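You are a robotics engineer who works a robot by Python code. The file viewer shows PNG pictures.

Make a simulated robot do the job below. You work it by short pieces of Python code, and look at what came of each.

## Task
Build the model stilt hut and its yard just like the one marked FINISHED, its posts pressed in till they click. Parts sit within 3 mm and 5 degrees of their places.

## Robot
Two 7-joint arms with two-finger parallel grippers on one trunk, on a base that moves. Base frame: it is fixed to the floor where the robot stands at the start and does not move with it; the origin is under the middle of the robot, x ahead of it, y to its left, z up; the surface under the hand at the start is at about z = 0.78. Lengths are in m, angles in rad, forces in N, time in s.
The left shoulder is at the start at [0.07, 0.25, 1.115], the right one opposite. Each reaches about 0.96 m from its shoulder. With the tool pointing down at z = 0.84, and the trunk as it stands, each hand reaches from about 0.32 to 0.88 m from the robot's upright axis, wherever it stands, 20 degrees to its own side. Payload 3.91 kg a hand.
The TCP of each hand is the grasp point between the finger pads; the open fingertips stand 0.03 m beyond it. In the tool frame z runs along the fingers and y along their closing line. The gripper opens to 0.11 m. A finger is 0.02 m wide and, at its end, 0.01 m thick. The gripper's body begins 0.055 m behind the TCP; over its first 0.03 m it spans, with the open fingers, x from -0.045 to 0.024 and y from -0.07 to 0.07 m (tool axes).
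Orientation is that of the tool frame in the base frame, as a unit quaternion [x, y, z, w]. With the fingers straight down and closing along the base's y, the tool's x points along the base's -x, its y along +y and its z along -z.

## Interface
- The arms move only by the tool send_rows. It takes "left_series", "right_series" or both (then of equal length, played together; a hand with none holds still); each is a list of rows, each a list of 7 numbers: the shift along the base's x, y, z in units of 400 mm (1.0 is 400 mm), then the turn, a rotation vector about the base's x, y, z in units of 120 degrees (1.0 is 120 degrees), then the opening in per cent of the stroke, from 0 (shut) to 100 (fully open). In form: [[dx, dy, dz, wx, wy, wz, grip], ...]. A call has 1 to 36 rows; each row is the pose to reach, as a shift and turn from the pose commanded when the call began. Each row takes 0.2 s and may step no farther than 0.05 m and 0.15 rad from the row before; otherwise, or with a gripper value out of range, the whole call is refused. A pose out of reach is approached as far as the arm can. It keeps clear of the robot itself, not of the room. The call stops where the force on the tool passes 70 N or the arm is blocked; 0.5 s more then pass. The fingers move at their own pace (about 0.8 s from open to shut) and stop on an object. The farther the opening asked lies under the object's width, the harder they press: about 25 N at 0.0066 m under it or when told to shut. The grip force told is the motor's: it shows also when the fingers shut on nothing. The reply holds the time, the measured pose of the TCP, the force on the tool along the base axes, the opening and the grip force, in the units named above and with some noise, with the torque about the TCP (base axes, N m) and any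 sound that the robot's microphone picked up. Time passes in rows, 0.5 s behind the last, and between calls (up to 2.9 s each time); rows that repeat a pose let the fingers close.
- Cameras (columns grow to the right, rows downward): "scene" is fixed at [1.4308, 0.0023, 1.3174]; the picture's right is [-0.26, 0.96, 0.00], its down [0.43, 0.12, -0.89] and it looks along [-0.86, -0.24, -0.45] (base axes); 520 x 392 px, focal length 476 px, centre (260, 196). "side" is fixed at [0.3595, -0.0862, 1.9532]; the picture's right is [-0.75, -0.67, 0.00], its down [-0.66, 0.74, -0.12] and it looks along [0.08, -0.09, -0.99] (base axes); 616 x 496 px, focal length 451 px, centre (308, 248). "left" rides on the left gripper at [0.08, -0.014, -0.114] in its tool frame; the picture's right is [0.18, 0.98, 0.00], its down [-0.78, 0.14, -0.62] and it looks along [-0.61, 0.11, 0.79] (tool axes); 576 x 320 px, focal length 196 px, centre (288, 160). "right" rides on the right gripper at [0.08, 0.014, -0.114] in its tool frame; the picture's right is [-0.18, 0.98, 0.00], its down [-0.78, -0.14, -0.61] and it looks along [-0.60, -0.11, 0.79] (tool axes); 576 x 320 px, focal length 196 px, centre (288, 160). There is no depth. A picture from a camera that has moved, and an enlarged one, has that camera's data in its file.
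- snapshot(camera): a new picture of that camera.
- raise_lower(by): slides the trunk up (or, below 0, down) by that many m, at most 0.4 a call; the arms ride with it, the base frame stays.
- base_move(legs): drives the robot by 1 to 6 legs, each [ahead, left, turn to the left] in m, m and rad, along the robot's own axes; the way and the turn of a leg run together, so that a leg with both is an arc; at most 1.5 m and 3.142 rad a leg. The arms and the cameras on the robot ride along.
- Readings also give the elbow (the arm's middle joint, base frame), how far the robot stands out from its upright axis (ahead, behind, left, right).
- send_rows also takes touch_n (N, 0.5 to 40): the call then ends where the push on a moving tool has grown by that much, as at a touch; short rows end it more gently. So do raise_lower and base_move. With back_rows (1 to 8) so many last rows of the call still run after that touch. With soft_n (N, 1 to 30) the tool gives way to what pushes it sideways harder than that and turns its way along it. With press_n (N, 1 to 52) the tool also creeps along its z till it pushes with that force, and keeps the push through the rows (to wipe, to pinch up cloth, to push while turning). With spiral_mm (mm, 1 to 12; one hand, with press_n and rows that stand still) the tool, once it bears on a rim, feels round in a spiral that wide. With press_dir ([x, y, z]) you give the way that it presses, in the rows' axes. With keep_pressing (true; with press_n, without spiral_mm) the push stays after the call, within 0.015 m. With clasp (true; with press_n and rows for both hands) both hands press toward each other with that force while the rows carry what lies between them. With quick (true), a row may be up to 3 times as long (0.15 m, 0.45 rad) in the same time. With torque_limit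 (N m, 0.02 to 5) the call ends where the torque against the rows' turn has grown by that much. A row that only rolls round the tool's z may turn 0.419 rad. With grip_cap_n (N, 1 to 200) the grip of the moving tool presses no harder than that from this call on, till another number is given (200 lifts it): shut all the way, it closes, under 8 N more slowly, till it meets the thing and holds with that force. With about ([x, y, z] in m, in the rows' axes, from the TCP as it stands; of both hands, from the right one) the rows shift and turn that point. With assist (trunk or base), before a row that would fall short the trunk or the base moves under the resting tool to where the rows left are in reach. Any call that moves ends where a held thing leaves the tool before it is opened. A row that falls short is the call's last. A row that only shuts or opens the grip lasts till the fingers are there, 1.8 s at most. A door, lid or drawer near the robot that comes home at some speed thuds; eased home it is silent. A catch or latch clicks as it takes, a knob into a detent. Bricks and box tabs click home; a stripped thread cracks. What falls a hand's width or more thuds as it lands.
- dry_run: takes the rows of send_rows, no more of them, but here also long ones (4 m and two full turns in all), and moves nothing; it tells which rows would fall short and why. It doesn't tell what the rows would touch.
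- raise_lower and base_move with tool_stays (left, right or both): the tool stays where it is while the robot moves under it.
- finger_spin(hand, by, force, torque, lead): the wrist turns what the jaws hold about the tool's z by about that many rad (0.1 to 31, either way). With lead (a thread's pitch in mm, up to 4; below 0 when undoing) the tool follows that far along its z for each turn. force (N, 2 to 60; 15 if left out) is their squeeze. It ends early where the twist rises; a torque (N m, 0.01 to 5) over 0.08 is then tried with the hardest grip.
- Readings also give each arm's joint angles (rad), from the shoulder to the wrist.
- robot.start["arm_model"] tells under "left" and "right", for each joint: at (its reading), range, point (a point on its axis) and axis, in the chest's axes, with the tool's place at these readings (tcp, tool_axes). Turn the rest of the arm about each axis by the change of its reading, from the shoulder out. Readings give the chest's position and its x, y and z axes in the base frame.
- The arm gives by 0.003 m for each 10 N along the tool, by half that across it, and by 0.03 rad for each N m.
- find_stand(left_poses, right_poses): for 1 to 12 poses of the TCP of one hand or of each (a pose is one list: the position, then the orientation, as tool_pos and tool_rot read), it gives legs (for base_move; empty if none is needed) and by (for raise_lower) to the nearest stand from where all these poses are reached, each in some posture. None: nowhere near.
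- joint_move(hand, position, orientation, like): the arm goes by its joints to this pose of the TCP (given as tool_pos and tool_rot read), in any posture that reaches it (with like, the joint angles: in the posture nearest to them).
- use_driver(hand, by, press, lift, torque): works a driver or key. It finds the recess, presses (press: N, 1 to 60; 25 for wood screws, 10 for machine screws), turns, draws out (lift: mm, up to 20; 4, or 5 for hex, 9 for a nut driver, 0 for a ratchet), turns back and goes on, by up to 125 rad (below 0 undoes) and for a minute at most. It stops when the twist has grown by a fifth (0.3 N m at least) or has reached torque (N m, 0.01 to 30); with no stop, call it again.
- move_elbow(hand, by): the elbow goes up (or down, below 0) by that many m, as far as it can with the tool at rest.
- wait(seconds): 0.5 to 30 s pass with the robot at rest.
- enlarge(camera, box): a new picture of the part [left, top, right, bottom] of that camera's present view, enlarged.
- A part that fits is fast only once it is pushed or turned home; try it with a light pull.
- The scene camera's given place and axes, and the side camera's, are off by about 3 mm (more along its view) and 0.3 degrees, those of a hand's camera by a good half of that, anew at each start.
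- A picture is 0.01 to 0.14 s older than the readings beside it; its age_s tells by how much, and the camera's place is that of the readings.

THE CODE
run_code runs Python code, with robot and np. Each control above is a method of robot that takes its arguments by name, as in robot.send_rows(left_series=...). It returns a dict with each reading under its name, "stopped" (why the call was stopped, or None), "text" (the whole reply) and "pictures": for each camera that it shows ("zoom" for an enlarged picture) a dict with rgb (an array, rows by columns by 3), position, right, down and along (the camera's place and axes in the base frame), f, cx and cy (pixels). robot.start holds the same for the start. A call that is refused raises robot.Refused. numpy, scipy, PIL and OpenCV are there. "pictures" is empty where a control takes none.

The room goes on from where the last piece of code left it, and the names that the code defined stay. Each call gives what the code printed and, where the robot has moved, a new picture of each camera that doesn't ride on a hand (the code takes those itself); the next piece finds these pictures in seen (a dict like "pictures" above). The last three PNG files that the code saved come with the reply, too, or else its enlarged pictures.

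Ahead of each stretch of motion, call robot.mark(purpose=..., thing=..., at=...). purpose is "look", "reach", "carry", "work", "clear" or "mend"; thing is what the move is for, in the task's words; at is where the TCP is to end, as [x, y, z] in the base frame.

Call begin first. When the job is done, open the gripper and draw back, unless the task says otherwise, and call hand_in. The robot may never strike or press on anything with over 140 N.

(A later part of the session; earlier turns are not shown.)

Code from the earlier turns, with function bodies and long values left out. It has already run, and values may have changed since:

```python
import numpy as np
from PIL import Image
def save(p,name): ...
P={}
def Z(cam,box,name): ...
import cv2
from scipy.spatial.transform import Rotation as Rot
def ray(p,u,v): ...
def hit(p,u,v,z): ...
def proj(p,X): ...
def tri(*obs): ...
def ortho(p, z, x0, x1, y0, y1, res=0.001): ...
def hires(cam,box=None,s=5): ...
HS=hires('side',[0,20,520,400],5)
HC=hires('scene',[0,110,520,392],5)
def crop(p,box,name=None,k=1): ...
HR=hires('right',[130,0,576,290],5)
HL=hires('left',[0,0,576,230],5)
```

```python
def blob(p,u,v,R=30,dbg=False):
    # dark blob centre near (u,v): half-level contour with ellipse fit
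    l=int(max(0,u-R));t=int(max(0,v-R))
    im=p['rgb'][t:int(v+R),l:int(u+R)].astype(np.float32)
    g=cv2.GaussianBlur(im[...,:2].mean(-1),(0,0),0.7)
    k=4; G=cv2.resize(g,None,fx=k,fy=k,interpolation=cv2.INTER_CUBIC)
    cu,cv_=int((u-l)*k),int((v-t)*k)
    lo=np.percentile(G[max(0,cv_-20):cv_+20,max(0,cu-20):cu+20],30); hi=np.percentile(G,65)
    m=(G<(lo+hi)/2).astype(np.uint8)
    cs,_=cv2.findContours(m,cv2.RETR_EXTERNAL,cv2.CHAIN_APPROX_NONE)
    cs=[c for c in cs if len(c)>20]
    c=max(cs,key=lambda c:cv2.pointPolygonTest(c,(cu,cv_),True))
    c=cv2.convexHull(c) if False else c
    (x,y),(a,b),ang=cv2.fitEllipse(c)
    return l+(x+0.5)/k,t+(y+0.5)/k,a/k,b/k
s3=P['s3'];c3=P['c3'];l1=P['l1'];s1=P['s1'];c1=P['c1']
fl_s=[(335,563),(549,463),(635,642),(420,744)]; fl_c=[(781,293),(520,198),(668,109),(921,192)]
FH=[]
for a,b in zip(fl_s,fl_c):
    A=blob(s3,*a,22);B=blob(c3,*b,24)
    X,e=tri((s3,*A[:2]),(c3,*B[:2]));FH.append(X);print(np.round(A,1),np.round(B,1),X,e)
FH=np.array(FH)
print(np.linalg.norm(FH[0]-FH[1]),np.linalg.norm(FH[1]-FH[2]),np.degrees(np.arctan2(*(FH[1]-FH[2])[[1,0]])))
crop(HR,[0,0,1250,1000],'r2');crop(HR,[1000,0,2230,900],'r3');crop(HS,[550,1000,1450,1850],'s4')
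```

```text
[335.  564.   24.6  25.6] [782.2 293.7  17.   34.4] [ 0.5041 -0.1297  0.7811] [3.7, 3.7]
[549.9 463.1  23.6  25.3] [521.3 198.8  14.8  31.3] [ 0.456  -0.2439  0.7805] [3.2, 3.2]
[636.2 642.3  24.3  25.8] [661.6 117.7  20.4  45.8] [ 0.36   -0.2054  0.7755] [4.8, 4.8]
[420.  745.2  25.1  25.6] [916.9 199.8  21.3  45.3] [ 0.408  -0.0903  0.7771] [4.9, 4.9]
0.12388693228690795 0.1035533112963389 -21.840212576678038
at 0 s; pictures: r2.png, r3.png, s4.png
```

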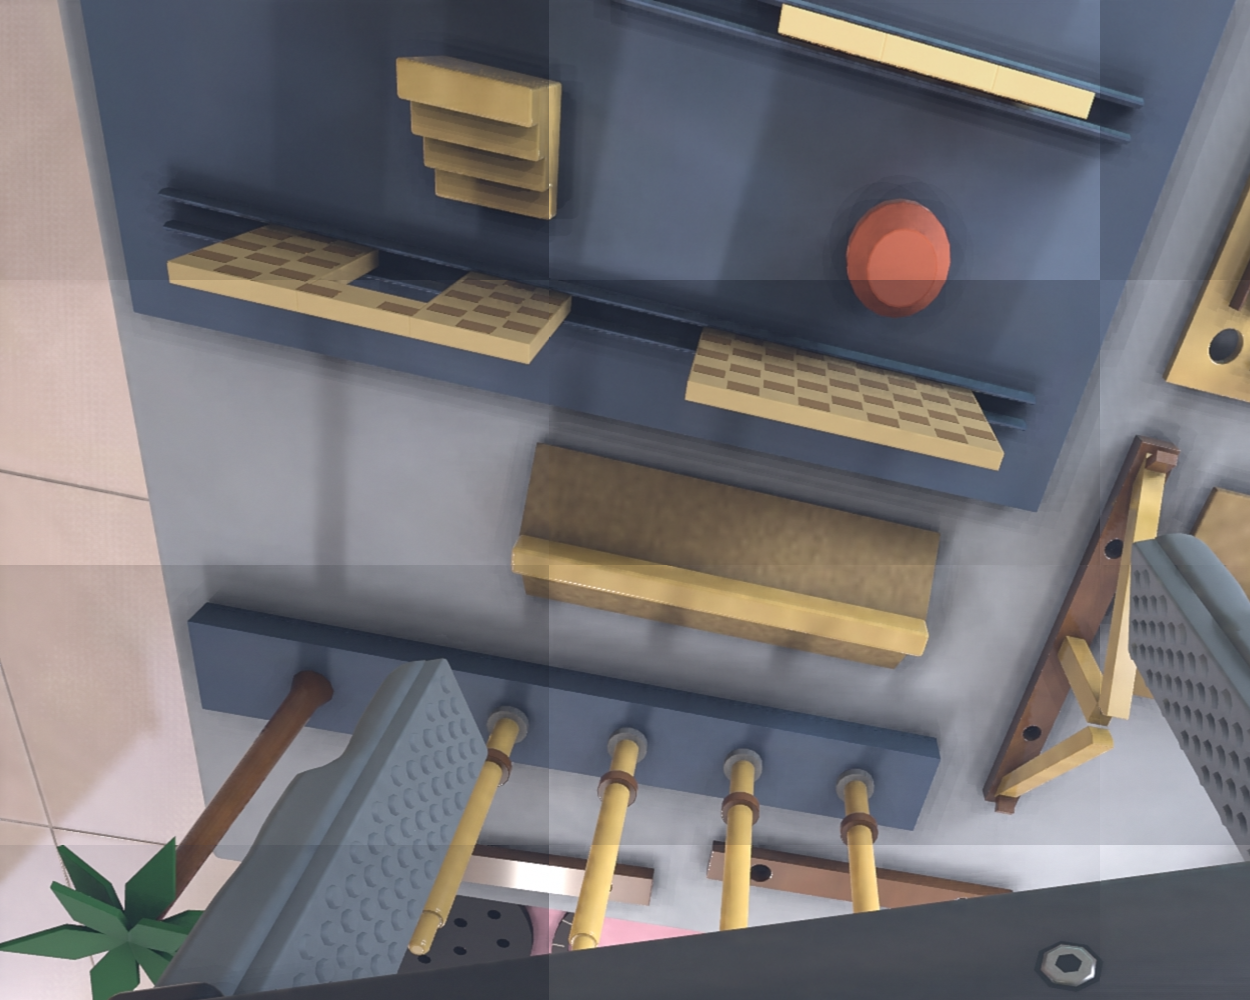

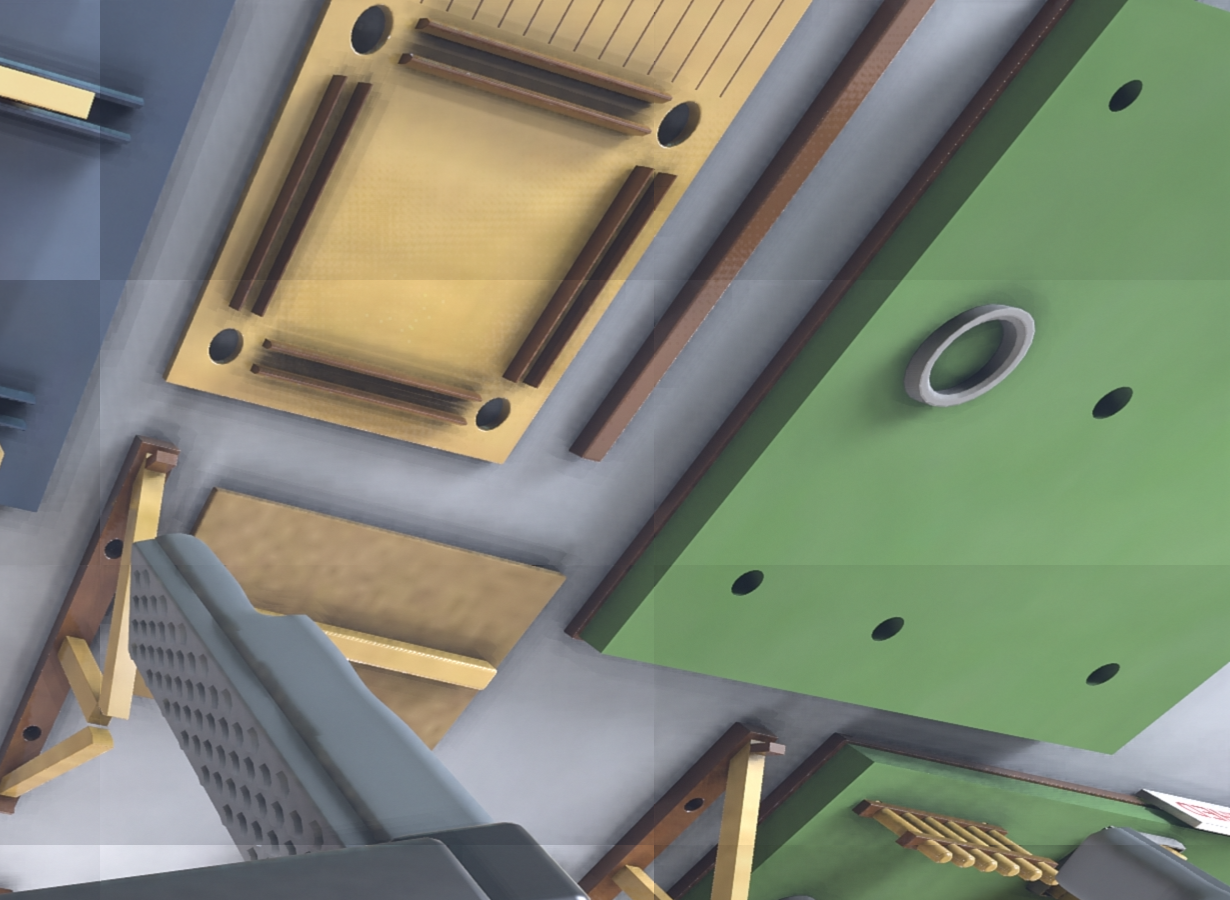

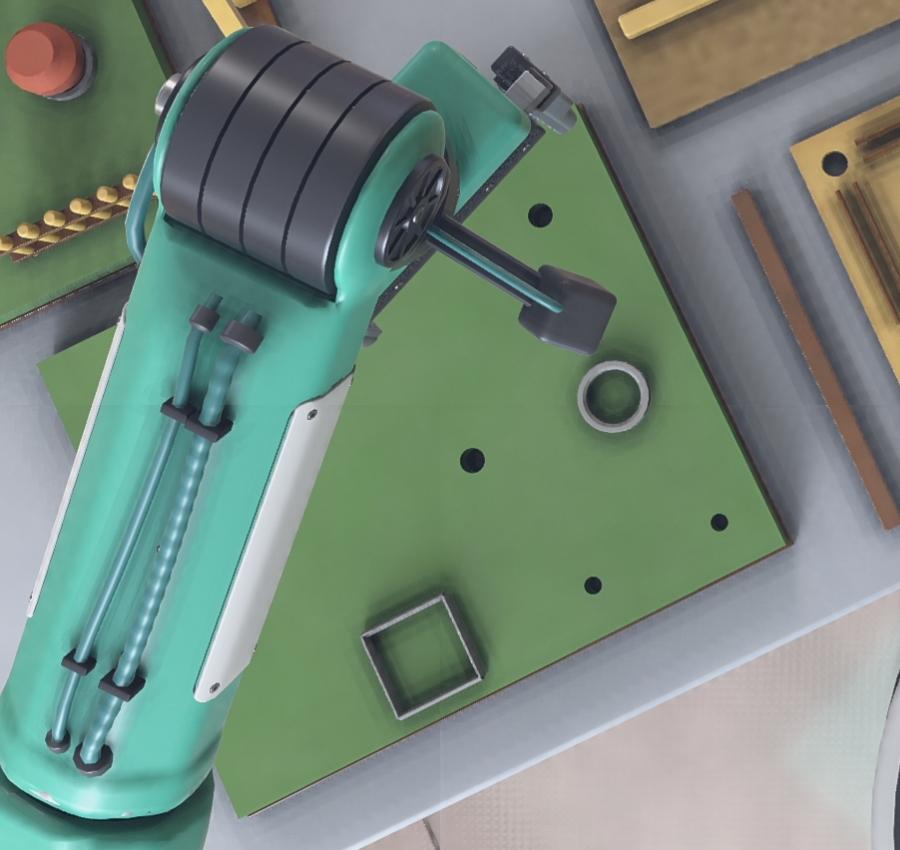

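```python
for i in range(4):
    r=robot.enlarge(camera='right',box=[0,0,100,55]); p=r['pictures']['zoom']; print(p['position'],p['along'],p['right'],p['f'],p['cx'],p['cy'])
r=robot.snapshot(camera='right'); print(r['text'], r.keys())
def show(items,name,R=40,k=4,cols=6):
    tiles=[]
    for p,u,v,lab in items:
        M=np.array([[k,0,R*k-k*u+0.5*k-0.5],[0,k,R*k-k*v+0.5*k-0.5]])
        im=cv2.warpAffine(p['rgb'],M,(2*R*k,2*R*k),flags=cv2.INTER_CUBIC)
        c=R*k
        for a,b in(((c-14,c),(c-4,c)),((c+4,c),(c+14,c)),((c,c-14),(c,c-4)),((c,c+4),(c,c+14))): cv2.line(im,a,b,(255,0,255),1)
        cv2.putText(im,lab,(2,12),0,0.4,(255,255,0),1); tiles.append(im)
    while len(tiles)%cols: tiles.append(np.zeros_like(tiles[0]))
    Image.fromarray(np.vstack([np.hstack(tiles[i:i+cols]) for i in range(0,len(tiles),cols)])).save(name+'.png')
crop(HC,[1600,350,2600,1410],'b');crop(HS,[0,650,900,1550],'a')
for n in ['s1','s2','s3','s4','a']: P[n]['cam']='side'
for n in ['c1','c2','c3','b']: P[n]['cam']='scene'
for n in ['r1','r2','r3']: P[n]['cam']='right'; P[n]['shot']='R0'
for n in ['l1','l2']: P[n]['cam']='left'; P[n]['shot']='L0'
holes={
'F_bl':[('s3',335,563),('c3',781,293),('r3',492,413)],
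'F_br':[('s3',549,463),('c3',520,198),('r3',226,346)],
'F_fr':[('s3',635,642),('r3',371,29)],
'F_fl':[('s3',420,744),('r3',679,123)],
'H_palm':[('s4',540,215),('b',210,331),('r3',747,582),('l1',247,390)],
'H_fr':[('s4',472,460),('b',498,296),('r3',1112,402),('l1',647,259)],
'H_br':[('r3',887,628),('l1',437,537)],
'H_fl':[('l1',909,476)],
'H_bl':[('r3',1102,674)],
'H_f1':[('s4',719,522),('b',355,154),('r3',1125,95)],
'H_f2':[('s4',593,585),('b',504,199)],
'B1_l':[('s1',101,424),('l2',417,608)],
'B1_r':[('s1',310,329),('c1',641,754),('r2',761,872)],
'B2_l':[('s1',435,214),('c1',250,608)],
'B2_r':[('s1',636,117),('c1',83,524)],
'T1_b':[('c3',168,380),('l2',405,302),('r2',1032,733)],
'T1_f':[('c3',357,267),('r2',1114,549)],
'T2_f':[('b',288,606),('r3',694,805)],
}
OBS=[];it=[]
for n,L in holes.items():
    for pn,u,v in L:
        x,y,a,b=blob(P[pn],u,v,34 if pn[0]=='l' else 26)
        OBS.append([n,pn,x,y]);it.append((P[pn],x,y,'%d %s %s'%(len(OBS)-1,n,pn)))
show(it,'t',R=26,k=3,cols=8)
```

```text
[ 0.3209 -0.4049  1.2132] [ 0.6057 -0.1093 -0.7882] [ 0.177   0.9842 -0.0005] 1127.6 1658.9 921.6
[ 0.3209 -0.4049  1.2132] [ 0.6057 -0.1093 -0.7882] [ 0.177   0.9842 -0.0005] 1127.6 1658.9 921.6
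[ 0.3209 -0.4049  1.2132] [ 0.6057 -0.1093 -0.7882] [ 0.177   0.9842 -0.0005] 1127.6 1658.9 921.6
[ 0.3209 -0.4049  1.2132] [ 0.6057 -0.1093 -0.7882] [ 0.177   0.9842 -0.0005] 1127.6 1658.9 921.6
taken dict_keys(['stopped', 'text', 'taken', 'pictures'])
at 0 s; pictures: b.png, a.png, t.png
```

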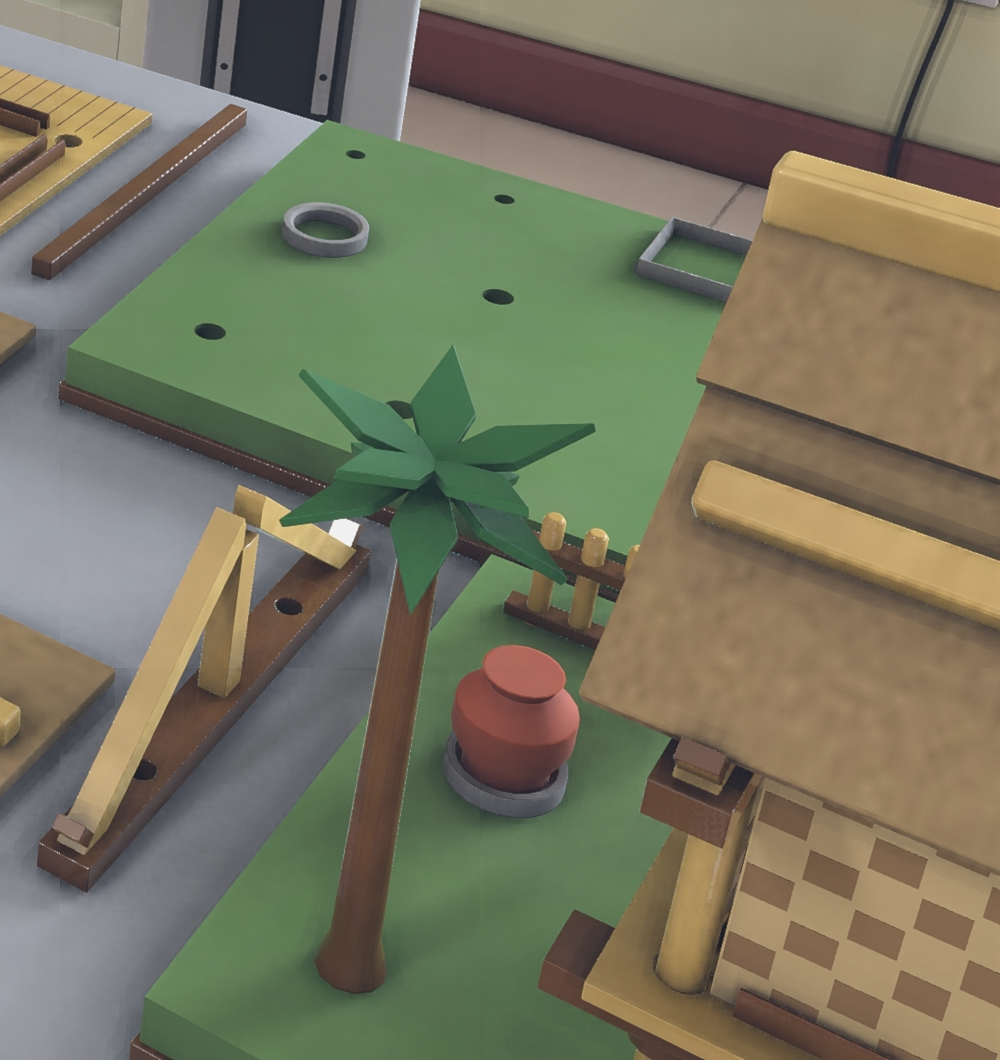

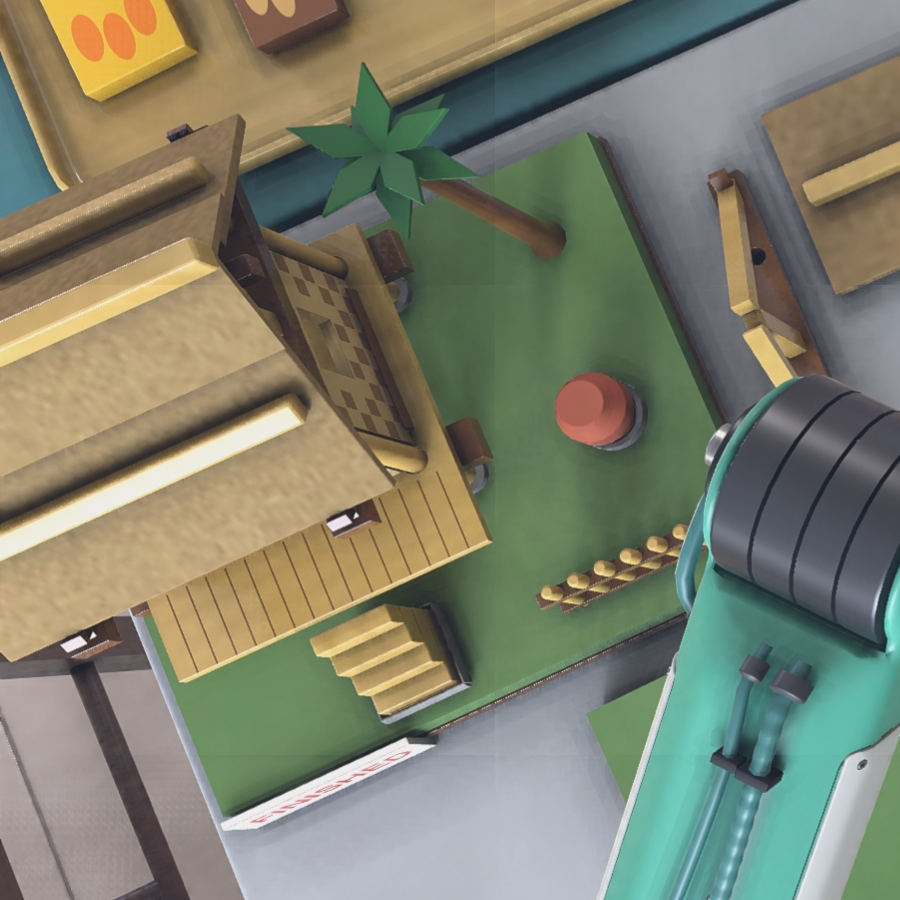

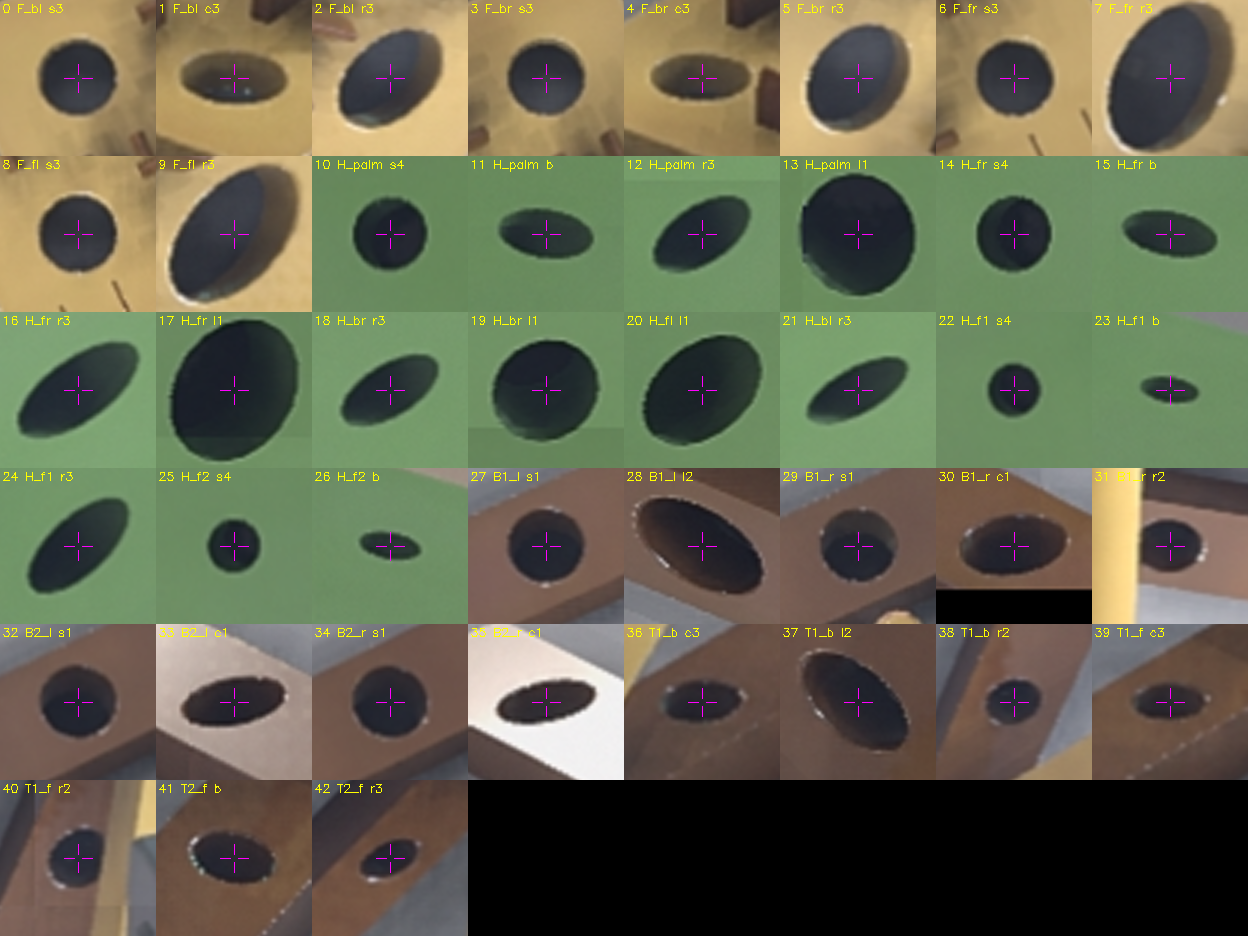

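```python
from scipy.optimize import least_squares
OBS=[o for i,o in enumerate(OBS) if i not in (31,40)]
more={
'PL_br':[('b',70,346),('r3',603,652),('l1',77,442)],
'PL_bl':[('r3',1113,753),('s4',37,365)],
'PL_fl':[('l1',1325,270),('s4',240,817)],
'PL_fr':[('s4',787,545),('b',328,121)],
'FC_bl':[('s3',290,548),('c3',797,326),('r3',504,463)],
'FC_br':[('s3',567,419),('c3',459,205),('r3',167,380)],
'RK_bl':[('s2',30,332),('c2',678,540),('r2',1037,511)],
'RK_fl':[('s2',246,782),('c2',1087,315)],
'PR_bl':[('s1',230,472),('c1',667,630),('r2',912,829)],
'PR_fl':[('s1',270,556),('c1',751,582),('r2',938,757),('l2',208,280)],
}
it=[(P[pn],u,v,n+' '+pn) for n,L in more.items() for pn,u,v in L]
show(it,'t',R=16,k=5,cols=8)
```

```text
at 0 s; pictures: t.png
```

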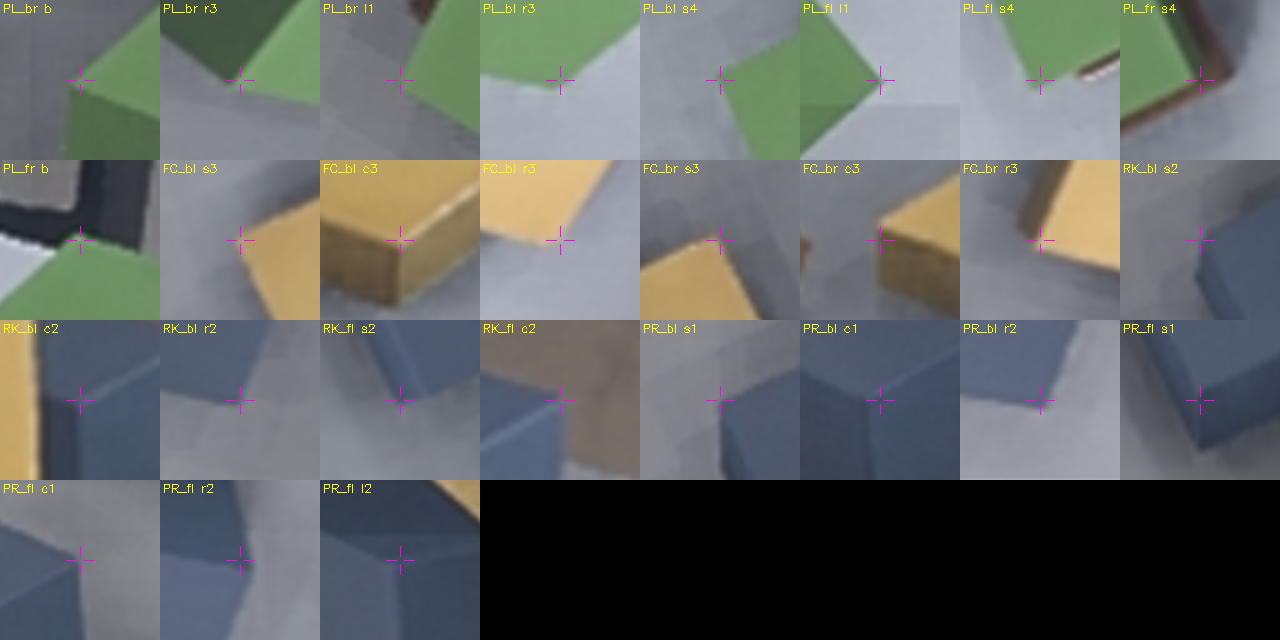

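```python
more={
'PL_br':[('b',68,347.6),('r3',601.4,653.6),('l1',77,442.4)],
'PL_bl':[('r3',1112,754.6),('s4',37,364.2)],
'PL_fl':[('l1',1325.4,270.4),('s4',239.2,819.4)],
'PL_fr':[('s4',786.6,544.6),('b',327.2,119.4)],
'FC_bl':[('s3',289.2,547.6),('c3',796.8,327.6),('r3',504,464.2)],
'FC_br':[('s3',566.6,417.4),('c3',458.6,201.8),('r3',165.4,381.4)],
'RK_bl':[('c2',678,541.6),('r2',1037.6,512.2)],
'PR_bl':[('s1',230,471.6),('c1',664.6,629.6),('r2',913.4,830.6)],
'PR_fl':[('c1',751,582.4),('r2',940.8,758.6),('l2',205.6,280.8)],
}
SIG={}
for n,L in more.items():
    for pn,u,v in L: OBS.append([n,pn,u,v]); SIG[(n,pn)]=1.2
CORR={c:np.zeros(6) for c in ['side','scene','left','right']}
SHOT={}
def corr(p,c=None,s=None):
    c=CORR[p['cam']] if c is None else c
    if s is None: s=SHOT.get(p.get('shot'),np.zeros(6))
    R=np.stack([p['right'],p['down'],p['along']],1).astype(float)
    U,_,Vt=np.linalg.svd(R);R=U@Vt
    d=c+s
    R2=R@Rot.from_rotvec(d[3:]).as_matrix()
    q=dict(p);q.update(position=np.asarray(p['position'])+R@d[:3],right=R2[:,0],down=R2[:,1],along=R2[:,2]);return q
PLANES={'plate':lambda n:n[:2]=='H_' or n[:3]=='PL_','floor':lambda n:n[:2]=='F_' or n[:3]=='FC_','beam':lambda n:n[:3] in('B1_','B2_'),'prack':lambda n:n[:3]=='PR_','truss':lambda n:n[:3] in('T1_','T2_')}
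PTS={};KNOWN={}
def BA(verbose=True):
    names=sorted({o[0] for o in OBS});cams=list(CORR);shots=sorted({P[o[1]].get('shot') for o in OBS}-{None})
    X0=[]
    for n in names:
        L=[(corr(P[o[1]]),o[2],o[3]) for o in OBS if o[0]==n]
        X0.append(PTS[n] if n in PTS else (tri(*L)[0] if len(L)>1 else hit(*L[0],0.81)))
    x0=np.concatenate([np.concatenate([CORR[c] for c in cams]),np.concatenate([SHOT.get(s,np.zeros(6)) for s in shots]),np.ravel(X0)])
    nc=len(cams)*6;ns=len(shots)*6;ix={n:i for i,n in enumerate(names)}
    bypic={}
    for i,o in enumerate(OBS): bypic.setdefault(o[1],[]).append(i)
    sg=np.array([SIG.get((o[0],o[1]),0.6) for o in OBS]);uv=np.array([o[2:4] for o in OBS])
    def f(x,raw=False):
        C=dict(zip(cams,x[:nc].reshape(-1,6)));S=dict(zip(shots,x[nc:nc+ns].reshape(-1,6)));X=x[nc+ns:].reshape(-1,3)
        e=np.zeros((len(OBS),2))
        for pn,I in bypic.items():
            p=P[pn];e[I]=proj(corr(p,C[p['cam']],S.get(p.get('shot'),np.zeros(6))),X[[ix[OBS[i][0]] for i in I]])-uv[I]
        if raw: return e
        r=[(e/sg[:,None]).ravel()]
        for c in cams:
            r.append(C[c]/(np.array([.003,.003,.005,.005,.005,.005]) if c in('side','scene') else np.array([.0016,.0016,.0025,.003,.003,.003])))
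        for s in shots: r.append(S[s]/np.array([.0003]*3+[.001]*3))
        for g in PLANES.values():
            z=np.array([X[ix[n],2] for n in names if g(n)])
            if len(z)>1: r.append((z-z.mean())/0.0001)
        for n,(Xk,s) in KNOWN.items():
            if n in ix: r.append((X[ix[n]]-Xk)/s)
        return np.concatenate(r)
    s=least_squares(f,x0,x_scale=1e-3,loss='soft_l1',f_scale=2.0)
    x=s.x
    CORR.update(zip(cams,x[:nc].reshape(-1,6)));SHOT.update(zip(shots,x[nc:nc+ns].reshape(-1,6)));PTS.update(zip(names,x[nc+ns:].reshape(-1,3)))
    e=f(x,True);cov=np.linalg.inv(s.jac.T@s.jac);sd=np.sqrt(np.diag(cov))
    print('rms px',np.sqrt((e**2).mean()))
    for c in cams: print(c,CORR[c][:3]*1000,np.degrees(CORR[c][3:]))
    for i,o in enumerate(OBS):
        if np.linalg.norm(e[i])>2.5*sg[i]: print(' out',i,o[0],o[1],e[i])
    if verbose:
        for n in names: print(n,PTS[n],(sd[nc+ns+3*ix[n]:][:3]*1000).round(1))
BA()
```

```text
rms px 15.72443755665362
side [0.4473 0.3901 0.5858] [ 0.0644  0.329  -0.0283]
scene [-0.0778 -2.2936 -3.8085] [ 0.1929  0.1397 -0.1262]
left [-0.3708 -0.7604  2.015 ] [ 0.1351  0.0235 -0.1489]
right [ 0.4173  0.3264 -0.7004] [0.1255 0.0689 0.1929]
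 out 29 B1_r s1 [-3.0069 84.4912]
 out 30 B1_r c1 [ -86.2106 -130.6178]
B1_l [ 0.7437 -0.3747  0.7889] [1.9 1.4 2.1]
B1_r [ 0.6652 -0.4523  0.7889] [81.3 91.1  2.1]
B2_l [ 0.6885 -0.5836  0.7889] [1.9 1.8 2.1]
B2_r [ 0.6441 -0.6992  0.7889] [1.9 2.1 2.1]
FC_bl [ 0.5219 -0.1217  0.785 ] [1.5 1.2 2.1]
FC_br [ 0.4598 -0.2694  0.785 ] [1.5 1.2 2.1]
F_bl [ 0.4984 -0.1315  0.785 ] [1.5 1.2 2.1]
F_br [ 0.4504 -0.2457  0.7849] [1.5 1.2 2.1]
F_fl [ 0.4025 -0.091   0.785 ] [1.5 1.3 2.1]
F_fr [ 0.3545 -0.2053  0.7849] [1.5 1.2 2.1]
H_bl [0.6735 0.1784 0.8043] [1.9 1.8 2.1]
H_br [0.6276 0.0635 0.8043] [1.7 1.5 2.1]
H_f1 [0.4176 0.0421 0.8043] [1.5 1.5 2.1]
H_f2 [0.4436 0.1071 0.8043] [1.6 1.6 2.1]
H_fl [0.5771 0.2174 0.8043] [1.7 1.9 2.1]
H_fr [0.531  0.1021 0.8043] [1.6 1.6 2.1]
H_palm [ 0.5902 -0.011   0.8043] [1.6 1.3 2.1]
PL_bl [0.7282 0.2133 0.8043] [2.  1.9 2.1]
PL_br [ 0.6171 -0.0649  0.8043] [1.6 1.3 2.1]
PL_fl [0.4964 0.3067 0.8043] [1.7 2.2 2.1]
PL_fr [0.385  0.0279 0.8043] [1.6 1.5 2.1]
PR_bl [ 0.6715 -0.3982  0.7991] [1.8 1.4 2.1]
PR_fl [ 0.6259 -0.3791  0.7991] [1.7 1.3 2.1]
RK_bl [ 0.5011 -0.326   0.7988] [1.6 1.3 2.1]
T1_b [ 0.6253 -0.3301  0.7891] [1.6 1.3 2.1]
T1_f [ 0.5295 -0.2896  0.7891] [1.7 1.2 2.1]
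T2_f [0.7392 0.0289 0.7891] [1.8 1.4 2.1]
at 0 s; pictures: none, as the robot has not moved
```

```python
OBS[30][0]='B1_l'; PTS.pop('B1_r'); BA(False)
def setframe():
    global ORG,TH,RT
    H=np.array([PTS[n] for n in ['H_fr','H_fl','H_br','H_bl']]);ORG=np.r_[H.mean(0)[:2],0]
    d=(PTS['PL_bl']-PTS['PL_br']+PTS['PL_fl']-PTS['PL_fr']);e=(PTS['PL_bl']-PTS['PL_fl']+PTS['PL_br']-PTS['PL_fr'])
    TH=(np.arctan2(d[1],d[0])-np.pi/2+np.arctan2(e[1],e[0]))/2
    RT=Rot.from_euler('z',TH).as_matrix()
setframe();print(ORG,np.degrees(TH))
def W(u,v=None,z=None):
    a=np.asarray(u,float) if v is None else np.array([u,v,z],float)
    return a@RT.T+ORG
def T(X): return (np.asarray(X,float)-ORG)@RT
for n in PTS: print(n,(T(PTS[n])*1000).round(1))
def orthoT(p,z,u0,u1,v0,v1,res=0.00025,grid=0.01,name=None):
    us=np.arange(u1,u0,-res)-res/2;vs=np.arange(v1,v0,-res)-res/2
    U,V=np.meshgrid(us,vs,indexing='ij')
    uv=(proj(corr(p),W(np.stack([U,V,np.full_like(U,z)],-1)))-0.5).astype(np.float32)
    im=cv2.remap(p['rgb'],uv[...,0],uv[...,1],cv2.INTER_CUBIC).copy()
    if grid:
        for a in np.arange(np.ceil(u0/grid)*grid,u1,grid):
            r_=int((u1-a)/res);cv2.line(im,(0,r_),(8,r_),(255,255,0),1);cv2.putText(im,'%d'%round(a*1000),(10,r_+4),0,0.35,(255,255,0),1)
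        for b in np.arange(np.ceil(v0/grid)*grid,v1,grid):
            c=int((v1-b)/res);cv2.line(im,(c,0),(c,8),(255,255,0),1);cv2.putText(im,'%d'%round(b*1000),(c-14,20),0,0.35,(255,255,0),1)
        for a in np.arange(np.ceil(u0/grid)*grid,u1,grid):
            for b in np.arange(np.ceil(v0/grid)*grid,v1,grid): cv2.circle(im,(int((v1-b)/res),int((u1-a)/res)),1,(255,0,255),-1)
    if name: Image.fromarray(im).save(name+'.png')
    return im
HS['cam']='side';HC['cam']='scene';HR['cam']='right';HR['shot']='R0';HL['cam']='left';HL['shot']='L0'
def tt(*L):
    X,e=tri(*[(corr(P[a] if isinstance(a,str) else a),u,v) for a,u,v in L]);return (T(X)*1000).round(1),e
def hz(a,u,v,z): return (T(hit(corr(P[a] if isinstance(a,str) else a),u,v,z))*1000).round(1)
print('post tips')
for s,c in zip([(323,353),(439,302),(555,249),(670,197)],[(611,237),(514,203),(424,172),(340,143)]): print(tt(('s1',s[0],s[1]+7),('c1',c[0],c[1]+2)))
print('post feet')
for s,c,r in zip([(317,481),(420,434),(521,388),(622,341)],[(643,568),(551,524),(466,486),(385,448)],[(855,787),(742,768),(627,746),(507,725)]): print(tt(('s1',*s),('c1',*c),('r2',*r)))
print('collars')
for s,c,r in zip([(319,454),(424,407),(529,360),(632,313)],[(635,491),(543,452),(457,414),(375,379)],[(859,827),(741,807),(618,787),(492,767)]): print(tt(('s1',*s),('c1',*c),('r2',*r)))
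```

```text
rms px 0.2352738171574656
side [0.9977 0.451  0.2703] [0.0983 0.295  0.0069]
scene [ 0.6994 -1.5338 -3.5988] [ 0.2516  0.0879 -0.0993]
left [-0.5559 -0.7175  1.8038] [ 0.037  -0.0133 -0.1366]
right [ 0.4717  0.4426 -0.6899] [0.0803 0.0593 0.2217]
[0.6029 0.14   0.    ] -21.84142809811807
B1_l [ 322.6 -425.5  789.8]
B2_l [ 348.9 -639.8  789.8]
B2_r [ 350.6 -763.7  789.8]
FC_bl [  22.7 -273.1  785.6]
FC_br [  19.9 -433.3  785.6]
F_bl [   4.5 -290.9  785.6]
F_br [   2.3 -414.8  785.6]
F_fl [ -99.4 -289.1  785.6]
F_fr [-101.6 -413.   785.6]
H_bl [ 51.9  61.9 804.8]
H_br [ 52.  -62.  804.8]
H_f1 [-134.9 -160.   804.8]
H_f2 [-134.9  -90.   804.8]
H_fl [-52.   62.1 804.8]
H_fr [-52.  -62.1 804.8]
H_palm [  45.  -145.   804.8]
PL_bl [ 89.8 114.5 804.8]
PL_br [  90.  -185.   804.8]
PL_fl [-159.9  114.9  804.8]
PL_fr [-159.9 -185.2  804.8]
PR_bl [ 264.2 -474.1  799.7]
PR_fl [ 214.7 -473.3  799.7]
RK_bl [  79.3 -470.4  799.5]
T1_b [ 195.9 -428.   789.7]
T1_f [  92.  -426.1  789.7]
T2_f [168.6 -52.4 789.7]
B1_r [ 320.3 -549.4  789.8]
post tips
(array([ 238.6, -513.2,  955.9]), [0.1, 0.1])
(array([ 237.4, -572.9,  955.6]), [0.6, 0.6])
(array([ 236.5, -632.9,  955.2]), [0.4, 0.4])
(array([ 235.5, -692.7,  954.9]), [0.2, 0.2])
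post feet
(array([ 238.6, -513.3,  803.3]), [0.5, 0.3, 0.1])
(array([ 237.5, -573.7,  803.9]), [0.5, 0.3, 0.3])
(array([ 236.4, -633.5,  803. ]), [0.3, 0.2, 0.2])
(array([ 235.5, -693.6,  803.3]), [0.4, 0.2, 0.4])
collars
(array([ 237.8, -514.1,  839.7]), [1.1, 1.0, 1.4])
(array([ 236.9, -573.7,  839.2]), [0.7, 0.9, 1.1])
(array([ 235.7, -633.6,  839.3]), [0.4, 0.5, 0.6])
(array([ 235.1, -693. ,  839.3]), [0.3, 0.6, 0.3])
at 0 s; pictures: none, as the robot has not moved
```

```python
def plane(p,O,A,B,a0,a1,b0,b1,res=0.25,grid=10,name=None,dots=True):
    # O in mm (table frame); A image right, B image up; a,b in mm
    O,A,B=[np.asarray(x,float) for x in(O,A,B)]
    As=np.arange(a0,a1,res)+res/2;Bs=np.arange(b1,b0,-res)-res/2
    BB,AA=np.meshgrid(Bs,As,indexing='ij')
    X=W((O+AA[...,None]*A+BB[...,None]*B)/1000)
    uv=(proj(corr(p),X)-0.5).astype(np.float32)
    im=cv2.remap(p['rgb'],uv[...,0],uv[...,1],cv2.INTER_CUBIC).copy()
    if grid:
        ga=np.arange(np.ceil(a0/grid)*grid,a1,grid);gb=np.arange(np.ceil(b0/grid)*grid,b1,grid)
        for b in gb:
            r_=int((b1-b)/res);cv2.line(im,(0,r_),(8,r_),(255,255,0),1);cv2.putText(im,'%d'%b,(10,r_+4),0,0.35,(255,255,0),1)
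        for a in ga:
            c=int((a-a0)/res);cv2.line(im,(c,0),(c,8),(255,255,0),1);cv2.putText(im,'%d'%a,(c-10,20),0,0.35,(255,255,0),1)
            if dots:
                for b in gb: cv2.circle(im,(c,int((b1-b)/res)),1,(255,0,255),-1)
    if name: Image.fromarray(im).save(name+'.png')
    return im
def cat(ims,name,ax=1):
    if ax==1:
        h=max(i.shape[0] for i in ims);ims=[np.pad(i,((0,h-i.shape[0]),(0,4),(0,0))) for i in ims]
    else:
        w=max(i.shape[1] for i in ims);ims=[np.pad(i,((0,4),(0,w-i.shape[1]),(0,0))) for i in ims]
    Image.fromarray(np.concatenate(ims,ax)).save(name+'.png')
eU,eV,eZ=np.eye(3)
def facing(p,O):
    d=T(corr(p)['position'])*1000-np.asarray(O,float);d[2]=0;d/=np.linalg.norm(d);return np.cross(eZ,d)
O=[238.6,-513.3,0]
cat([plane(HC,O,facing(HC,O),eZ,-25,25,785,965,0.2),plane(HC,[234,-773,0],facing(HC,[234,-773,0]),eZ,-60,60,785,965,0.2)],'t1')
a1=np.radians(-1.05);A=np.array([np.cos(a1),np.sin(a1),0]);O=np.array([143.95,-427.05,0])
N=np.cross(eZ,A)
cat([plane(HL,O+N*5,-A,eZ,-110,110,770,890,0.2),plane(HC,O+N*5,-A,eZ,-110,110,770,890,0.2)],'t2',0)
plane(HS,[0,0,789.7],-eV,eU,380,820,30,390,0.4,20,'t3')
```

```text
at 0 s; pictures: t1.png, t2.png, t3.png
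```

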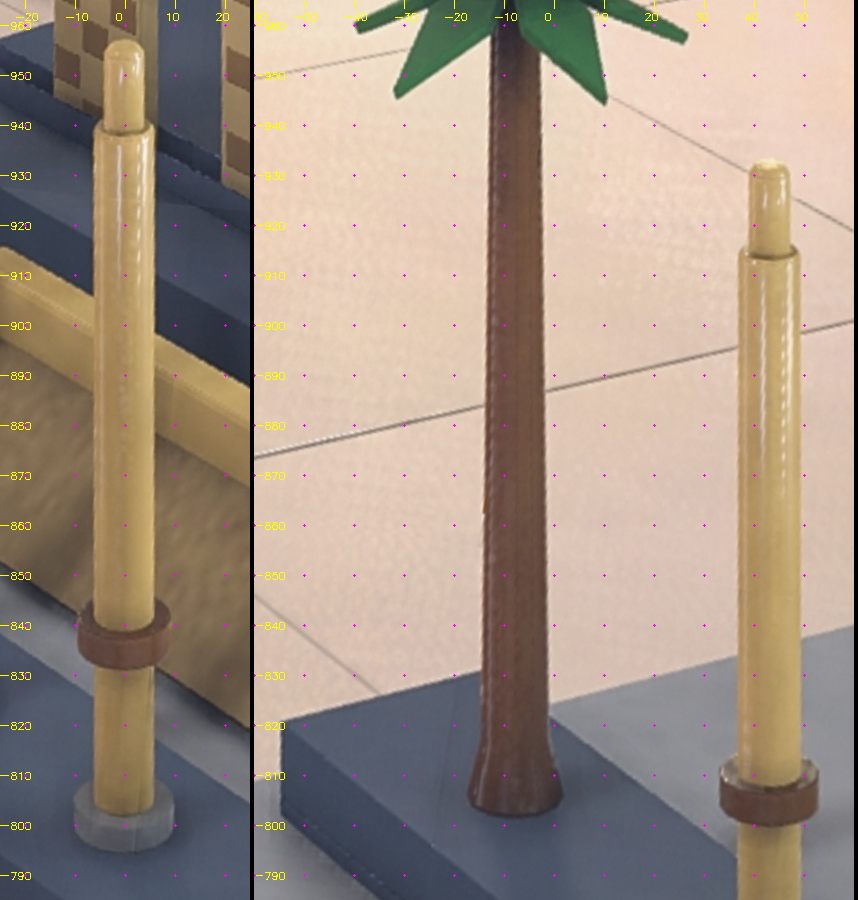

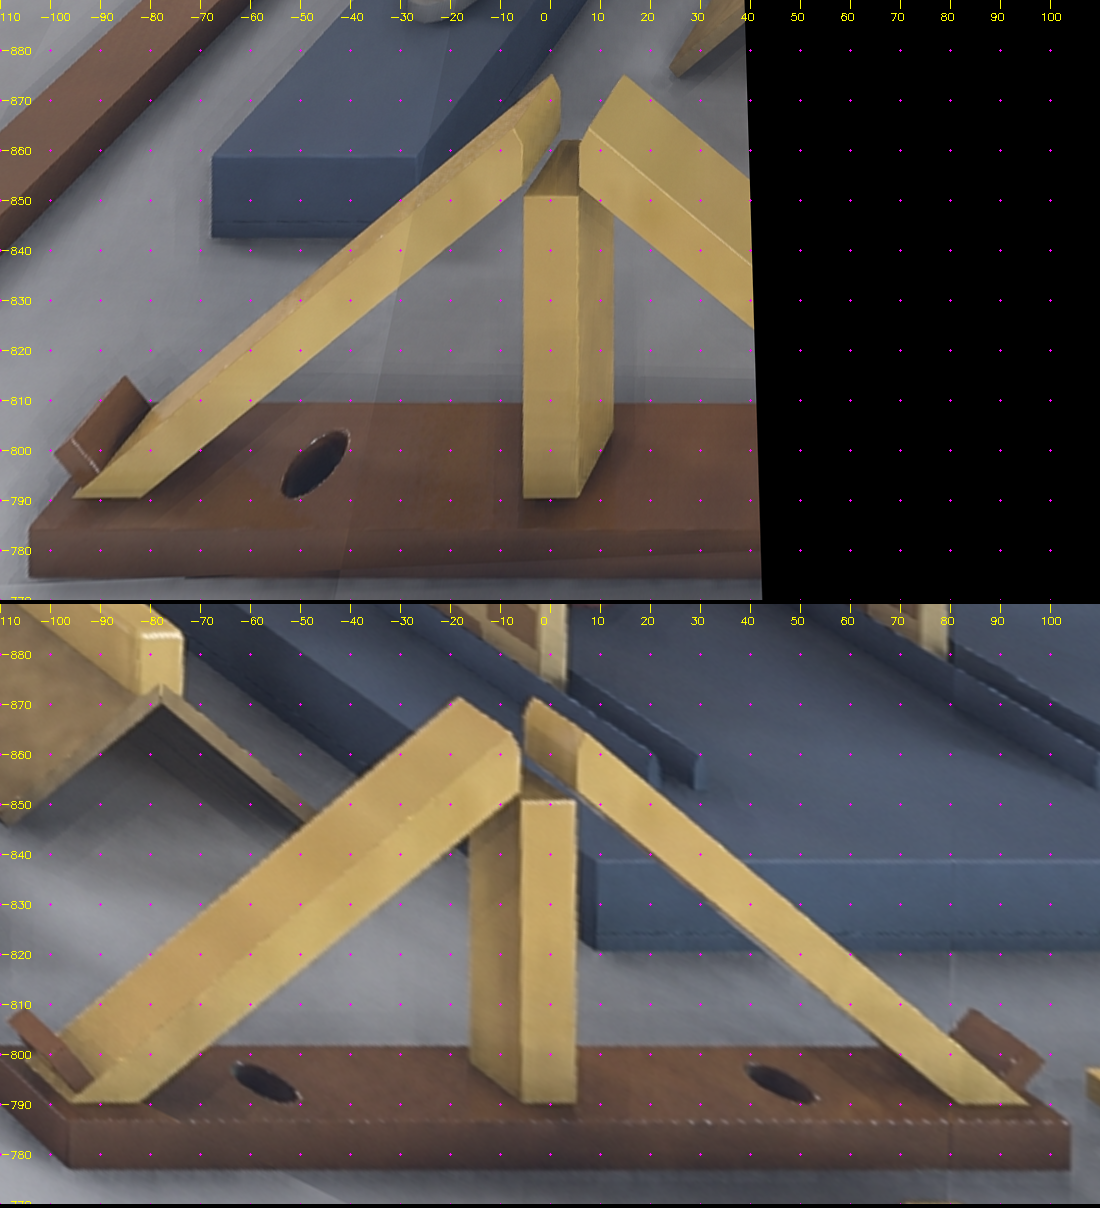

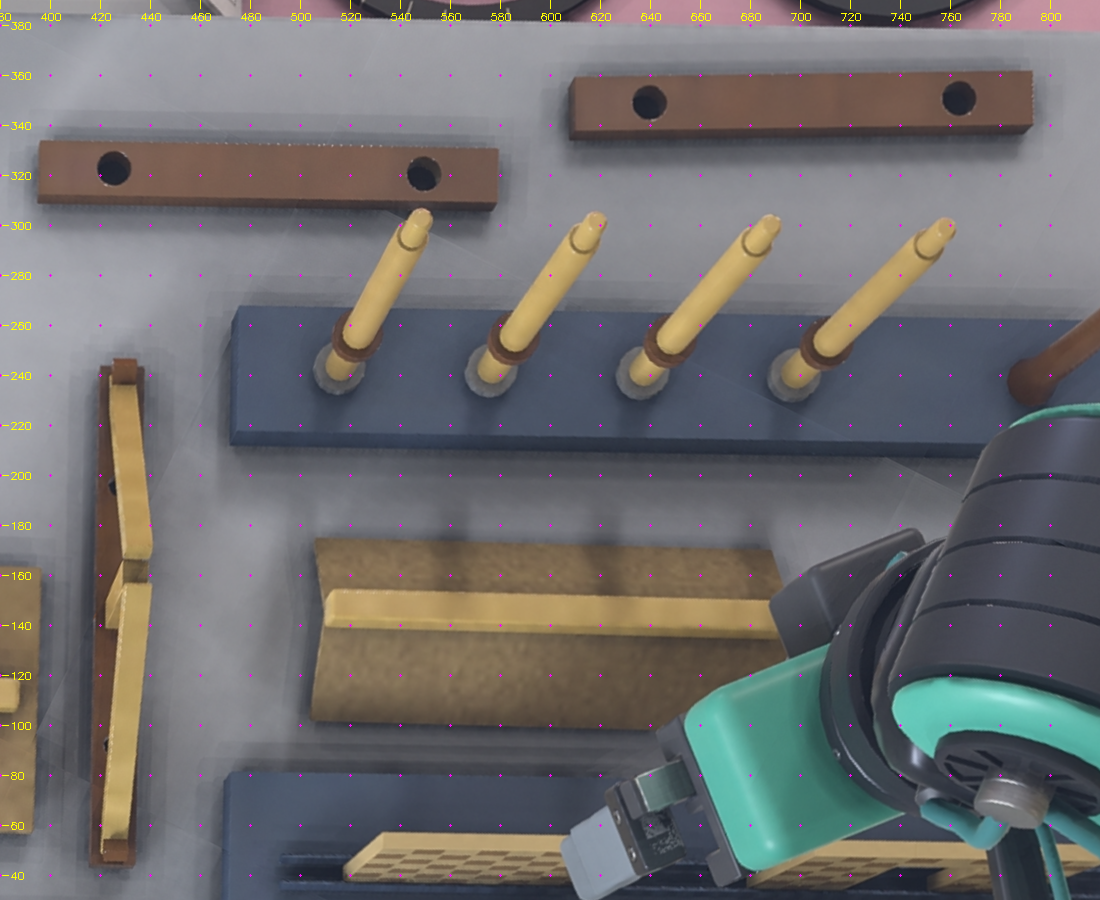

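```python
plane(HS,[0,0,800],-eV,eU,460,840,-190,90,0.35,20,'t1')
plane(HR,[0,0,872],-eV,eU,480,820,-90,90,0.3,10,'t2')
plane(HS,[0,0,786],-eV,eU,190,450,-160,190,0.33,10,'t3')
print('plain wall top', tt(('s2',155,320),('c2',647,275),('r2',999,469)),tt(('c2',436,211),('r2',685,400)))
print('door wall top', tt(('c2',344,176),('r2',528,362)),tt(('c2',163,121),('r2',169,282)))
print('win1 top', tt(('c2',799,191),('r2',1089,118),('s2',262,497)),tt(('c2',629,144),('r2',779,32),('s2',430,419)))
print('win2 top', tt(('c2',504,104),('s2',561,355)),tt(('c2',358,64),('s2',722,281)))
```

```text
plain wall top (array([  41.3, -515.6,  879.2]), [0.9, 0.5, 0.6]) (array([  39.7, -624.2,  877.6]), [0.3, 0.3])
door wall top (array([  38. , -675.5,  879.3]), [0.2, 0.2]) (array([  36.5, -784.4,  877.9]), [0.3, 0.3])
win1 top (array([ -58.5, -523. ,  879.1]), [0.3, 0.4, 0.6]) (array([ -60.2, -612.9,  878. ]), [0.1, 0.5, 0.5])
win2 top (array([ -61.3, -684.3,  879.3]), [0.7, 0.7]) (array([ -63.5, -773.1,  877.6]), [0.5, 0.5])
at 0 s; pictures: t1.png, t2.png, t3.png
```

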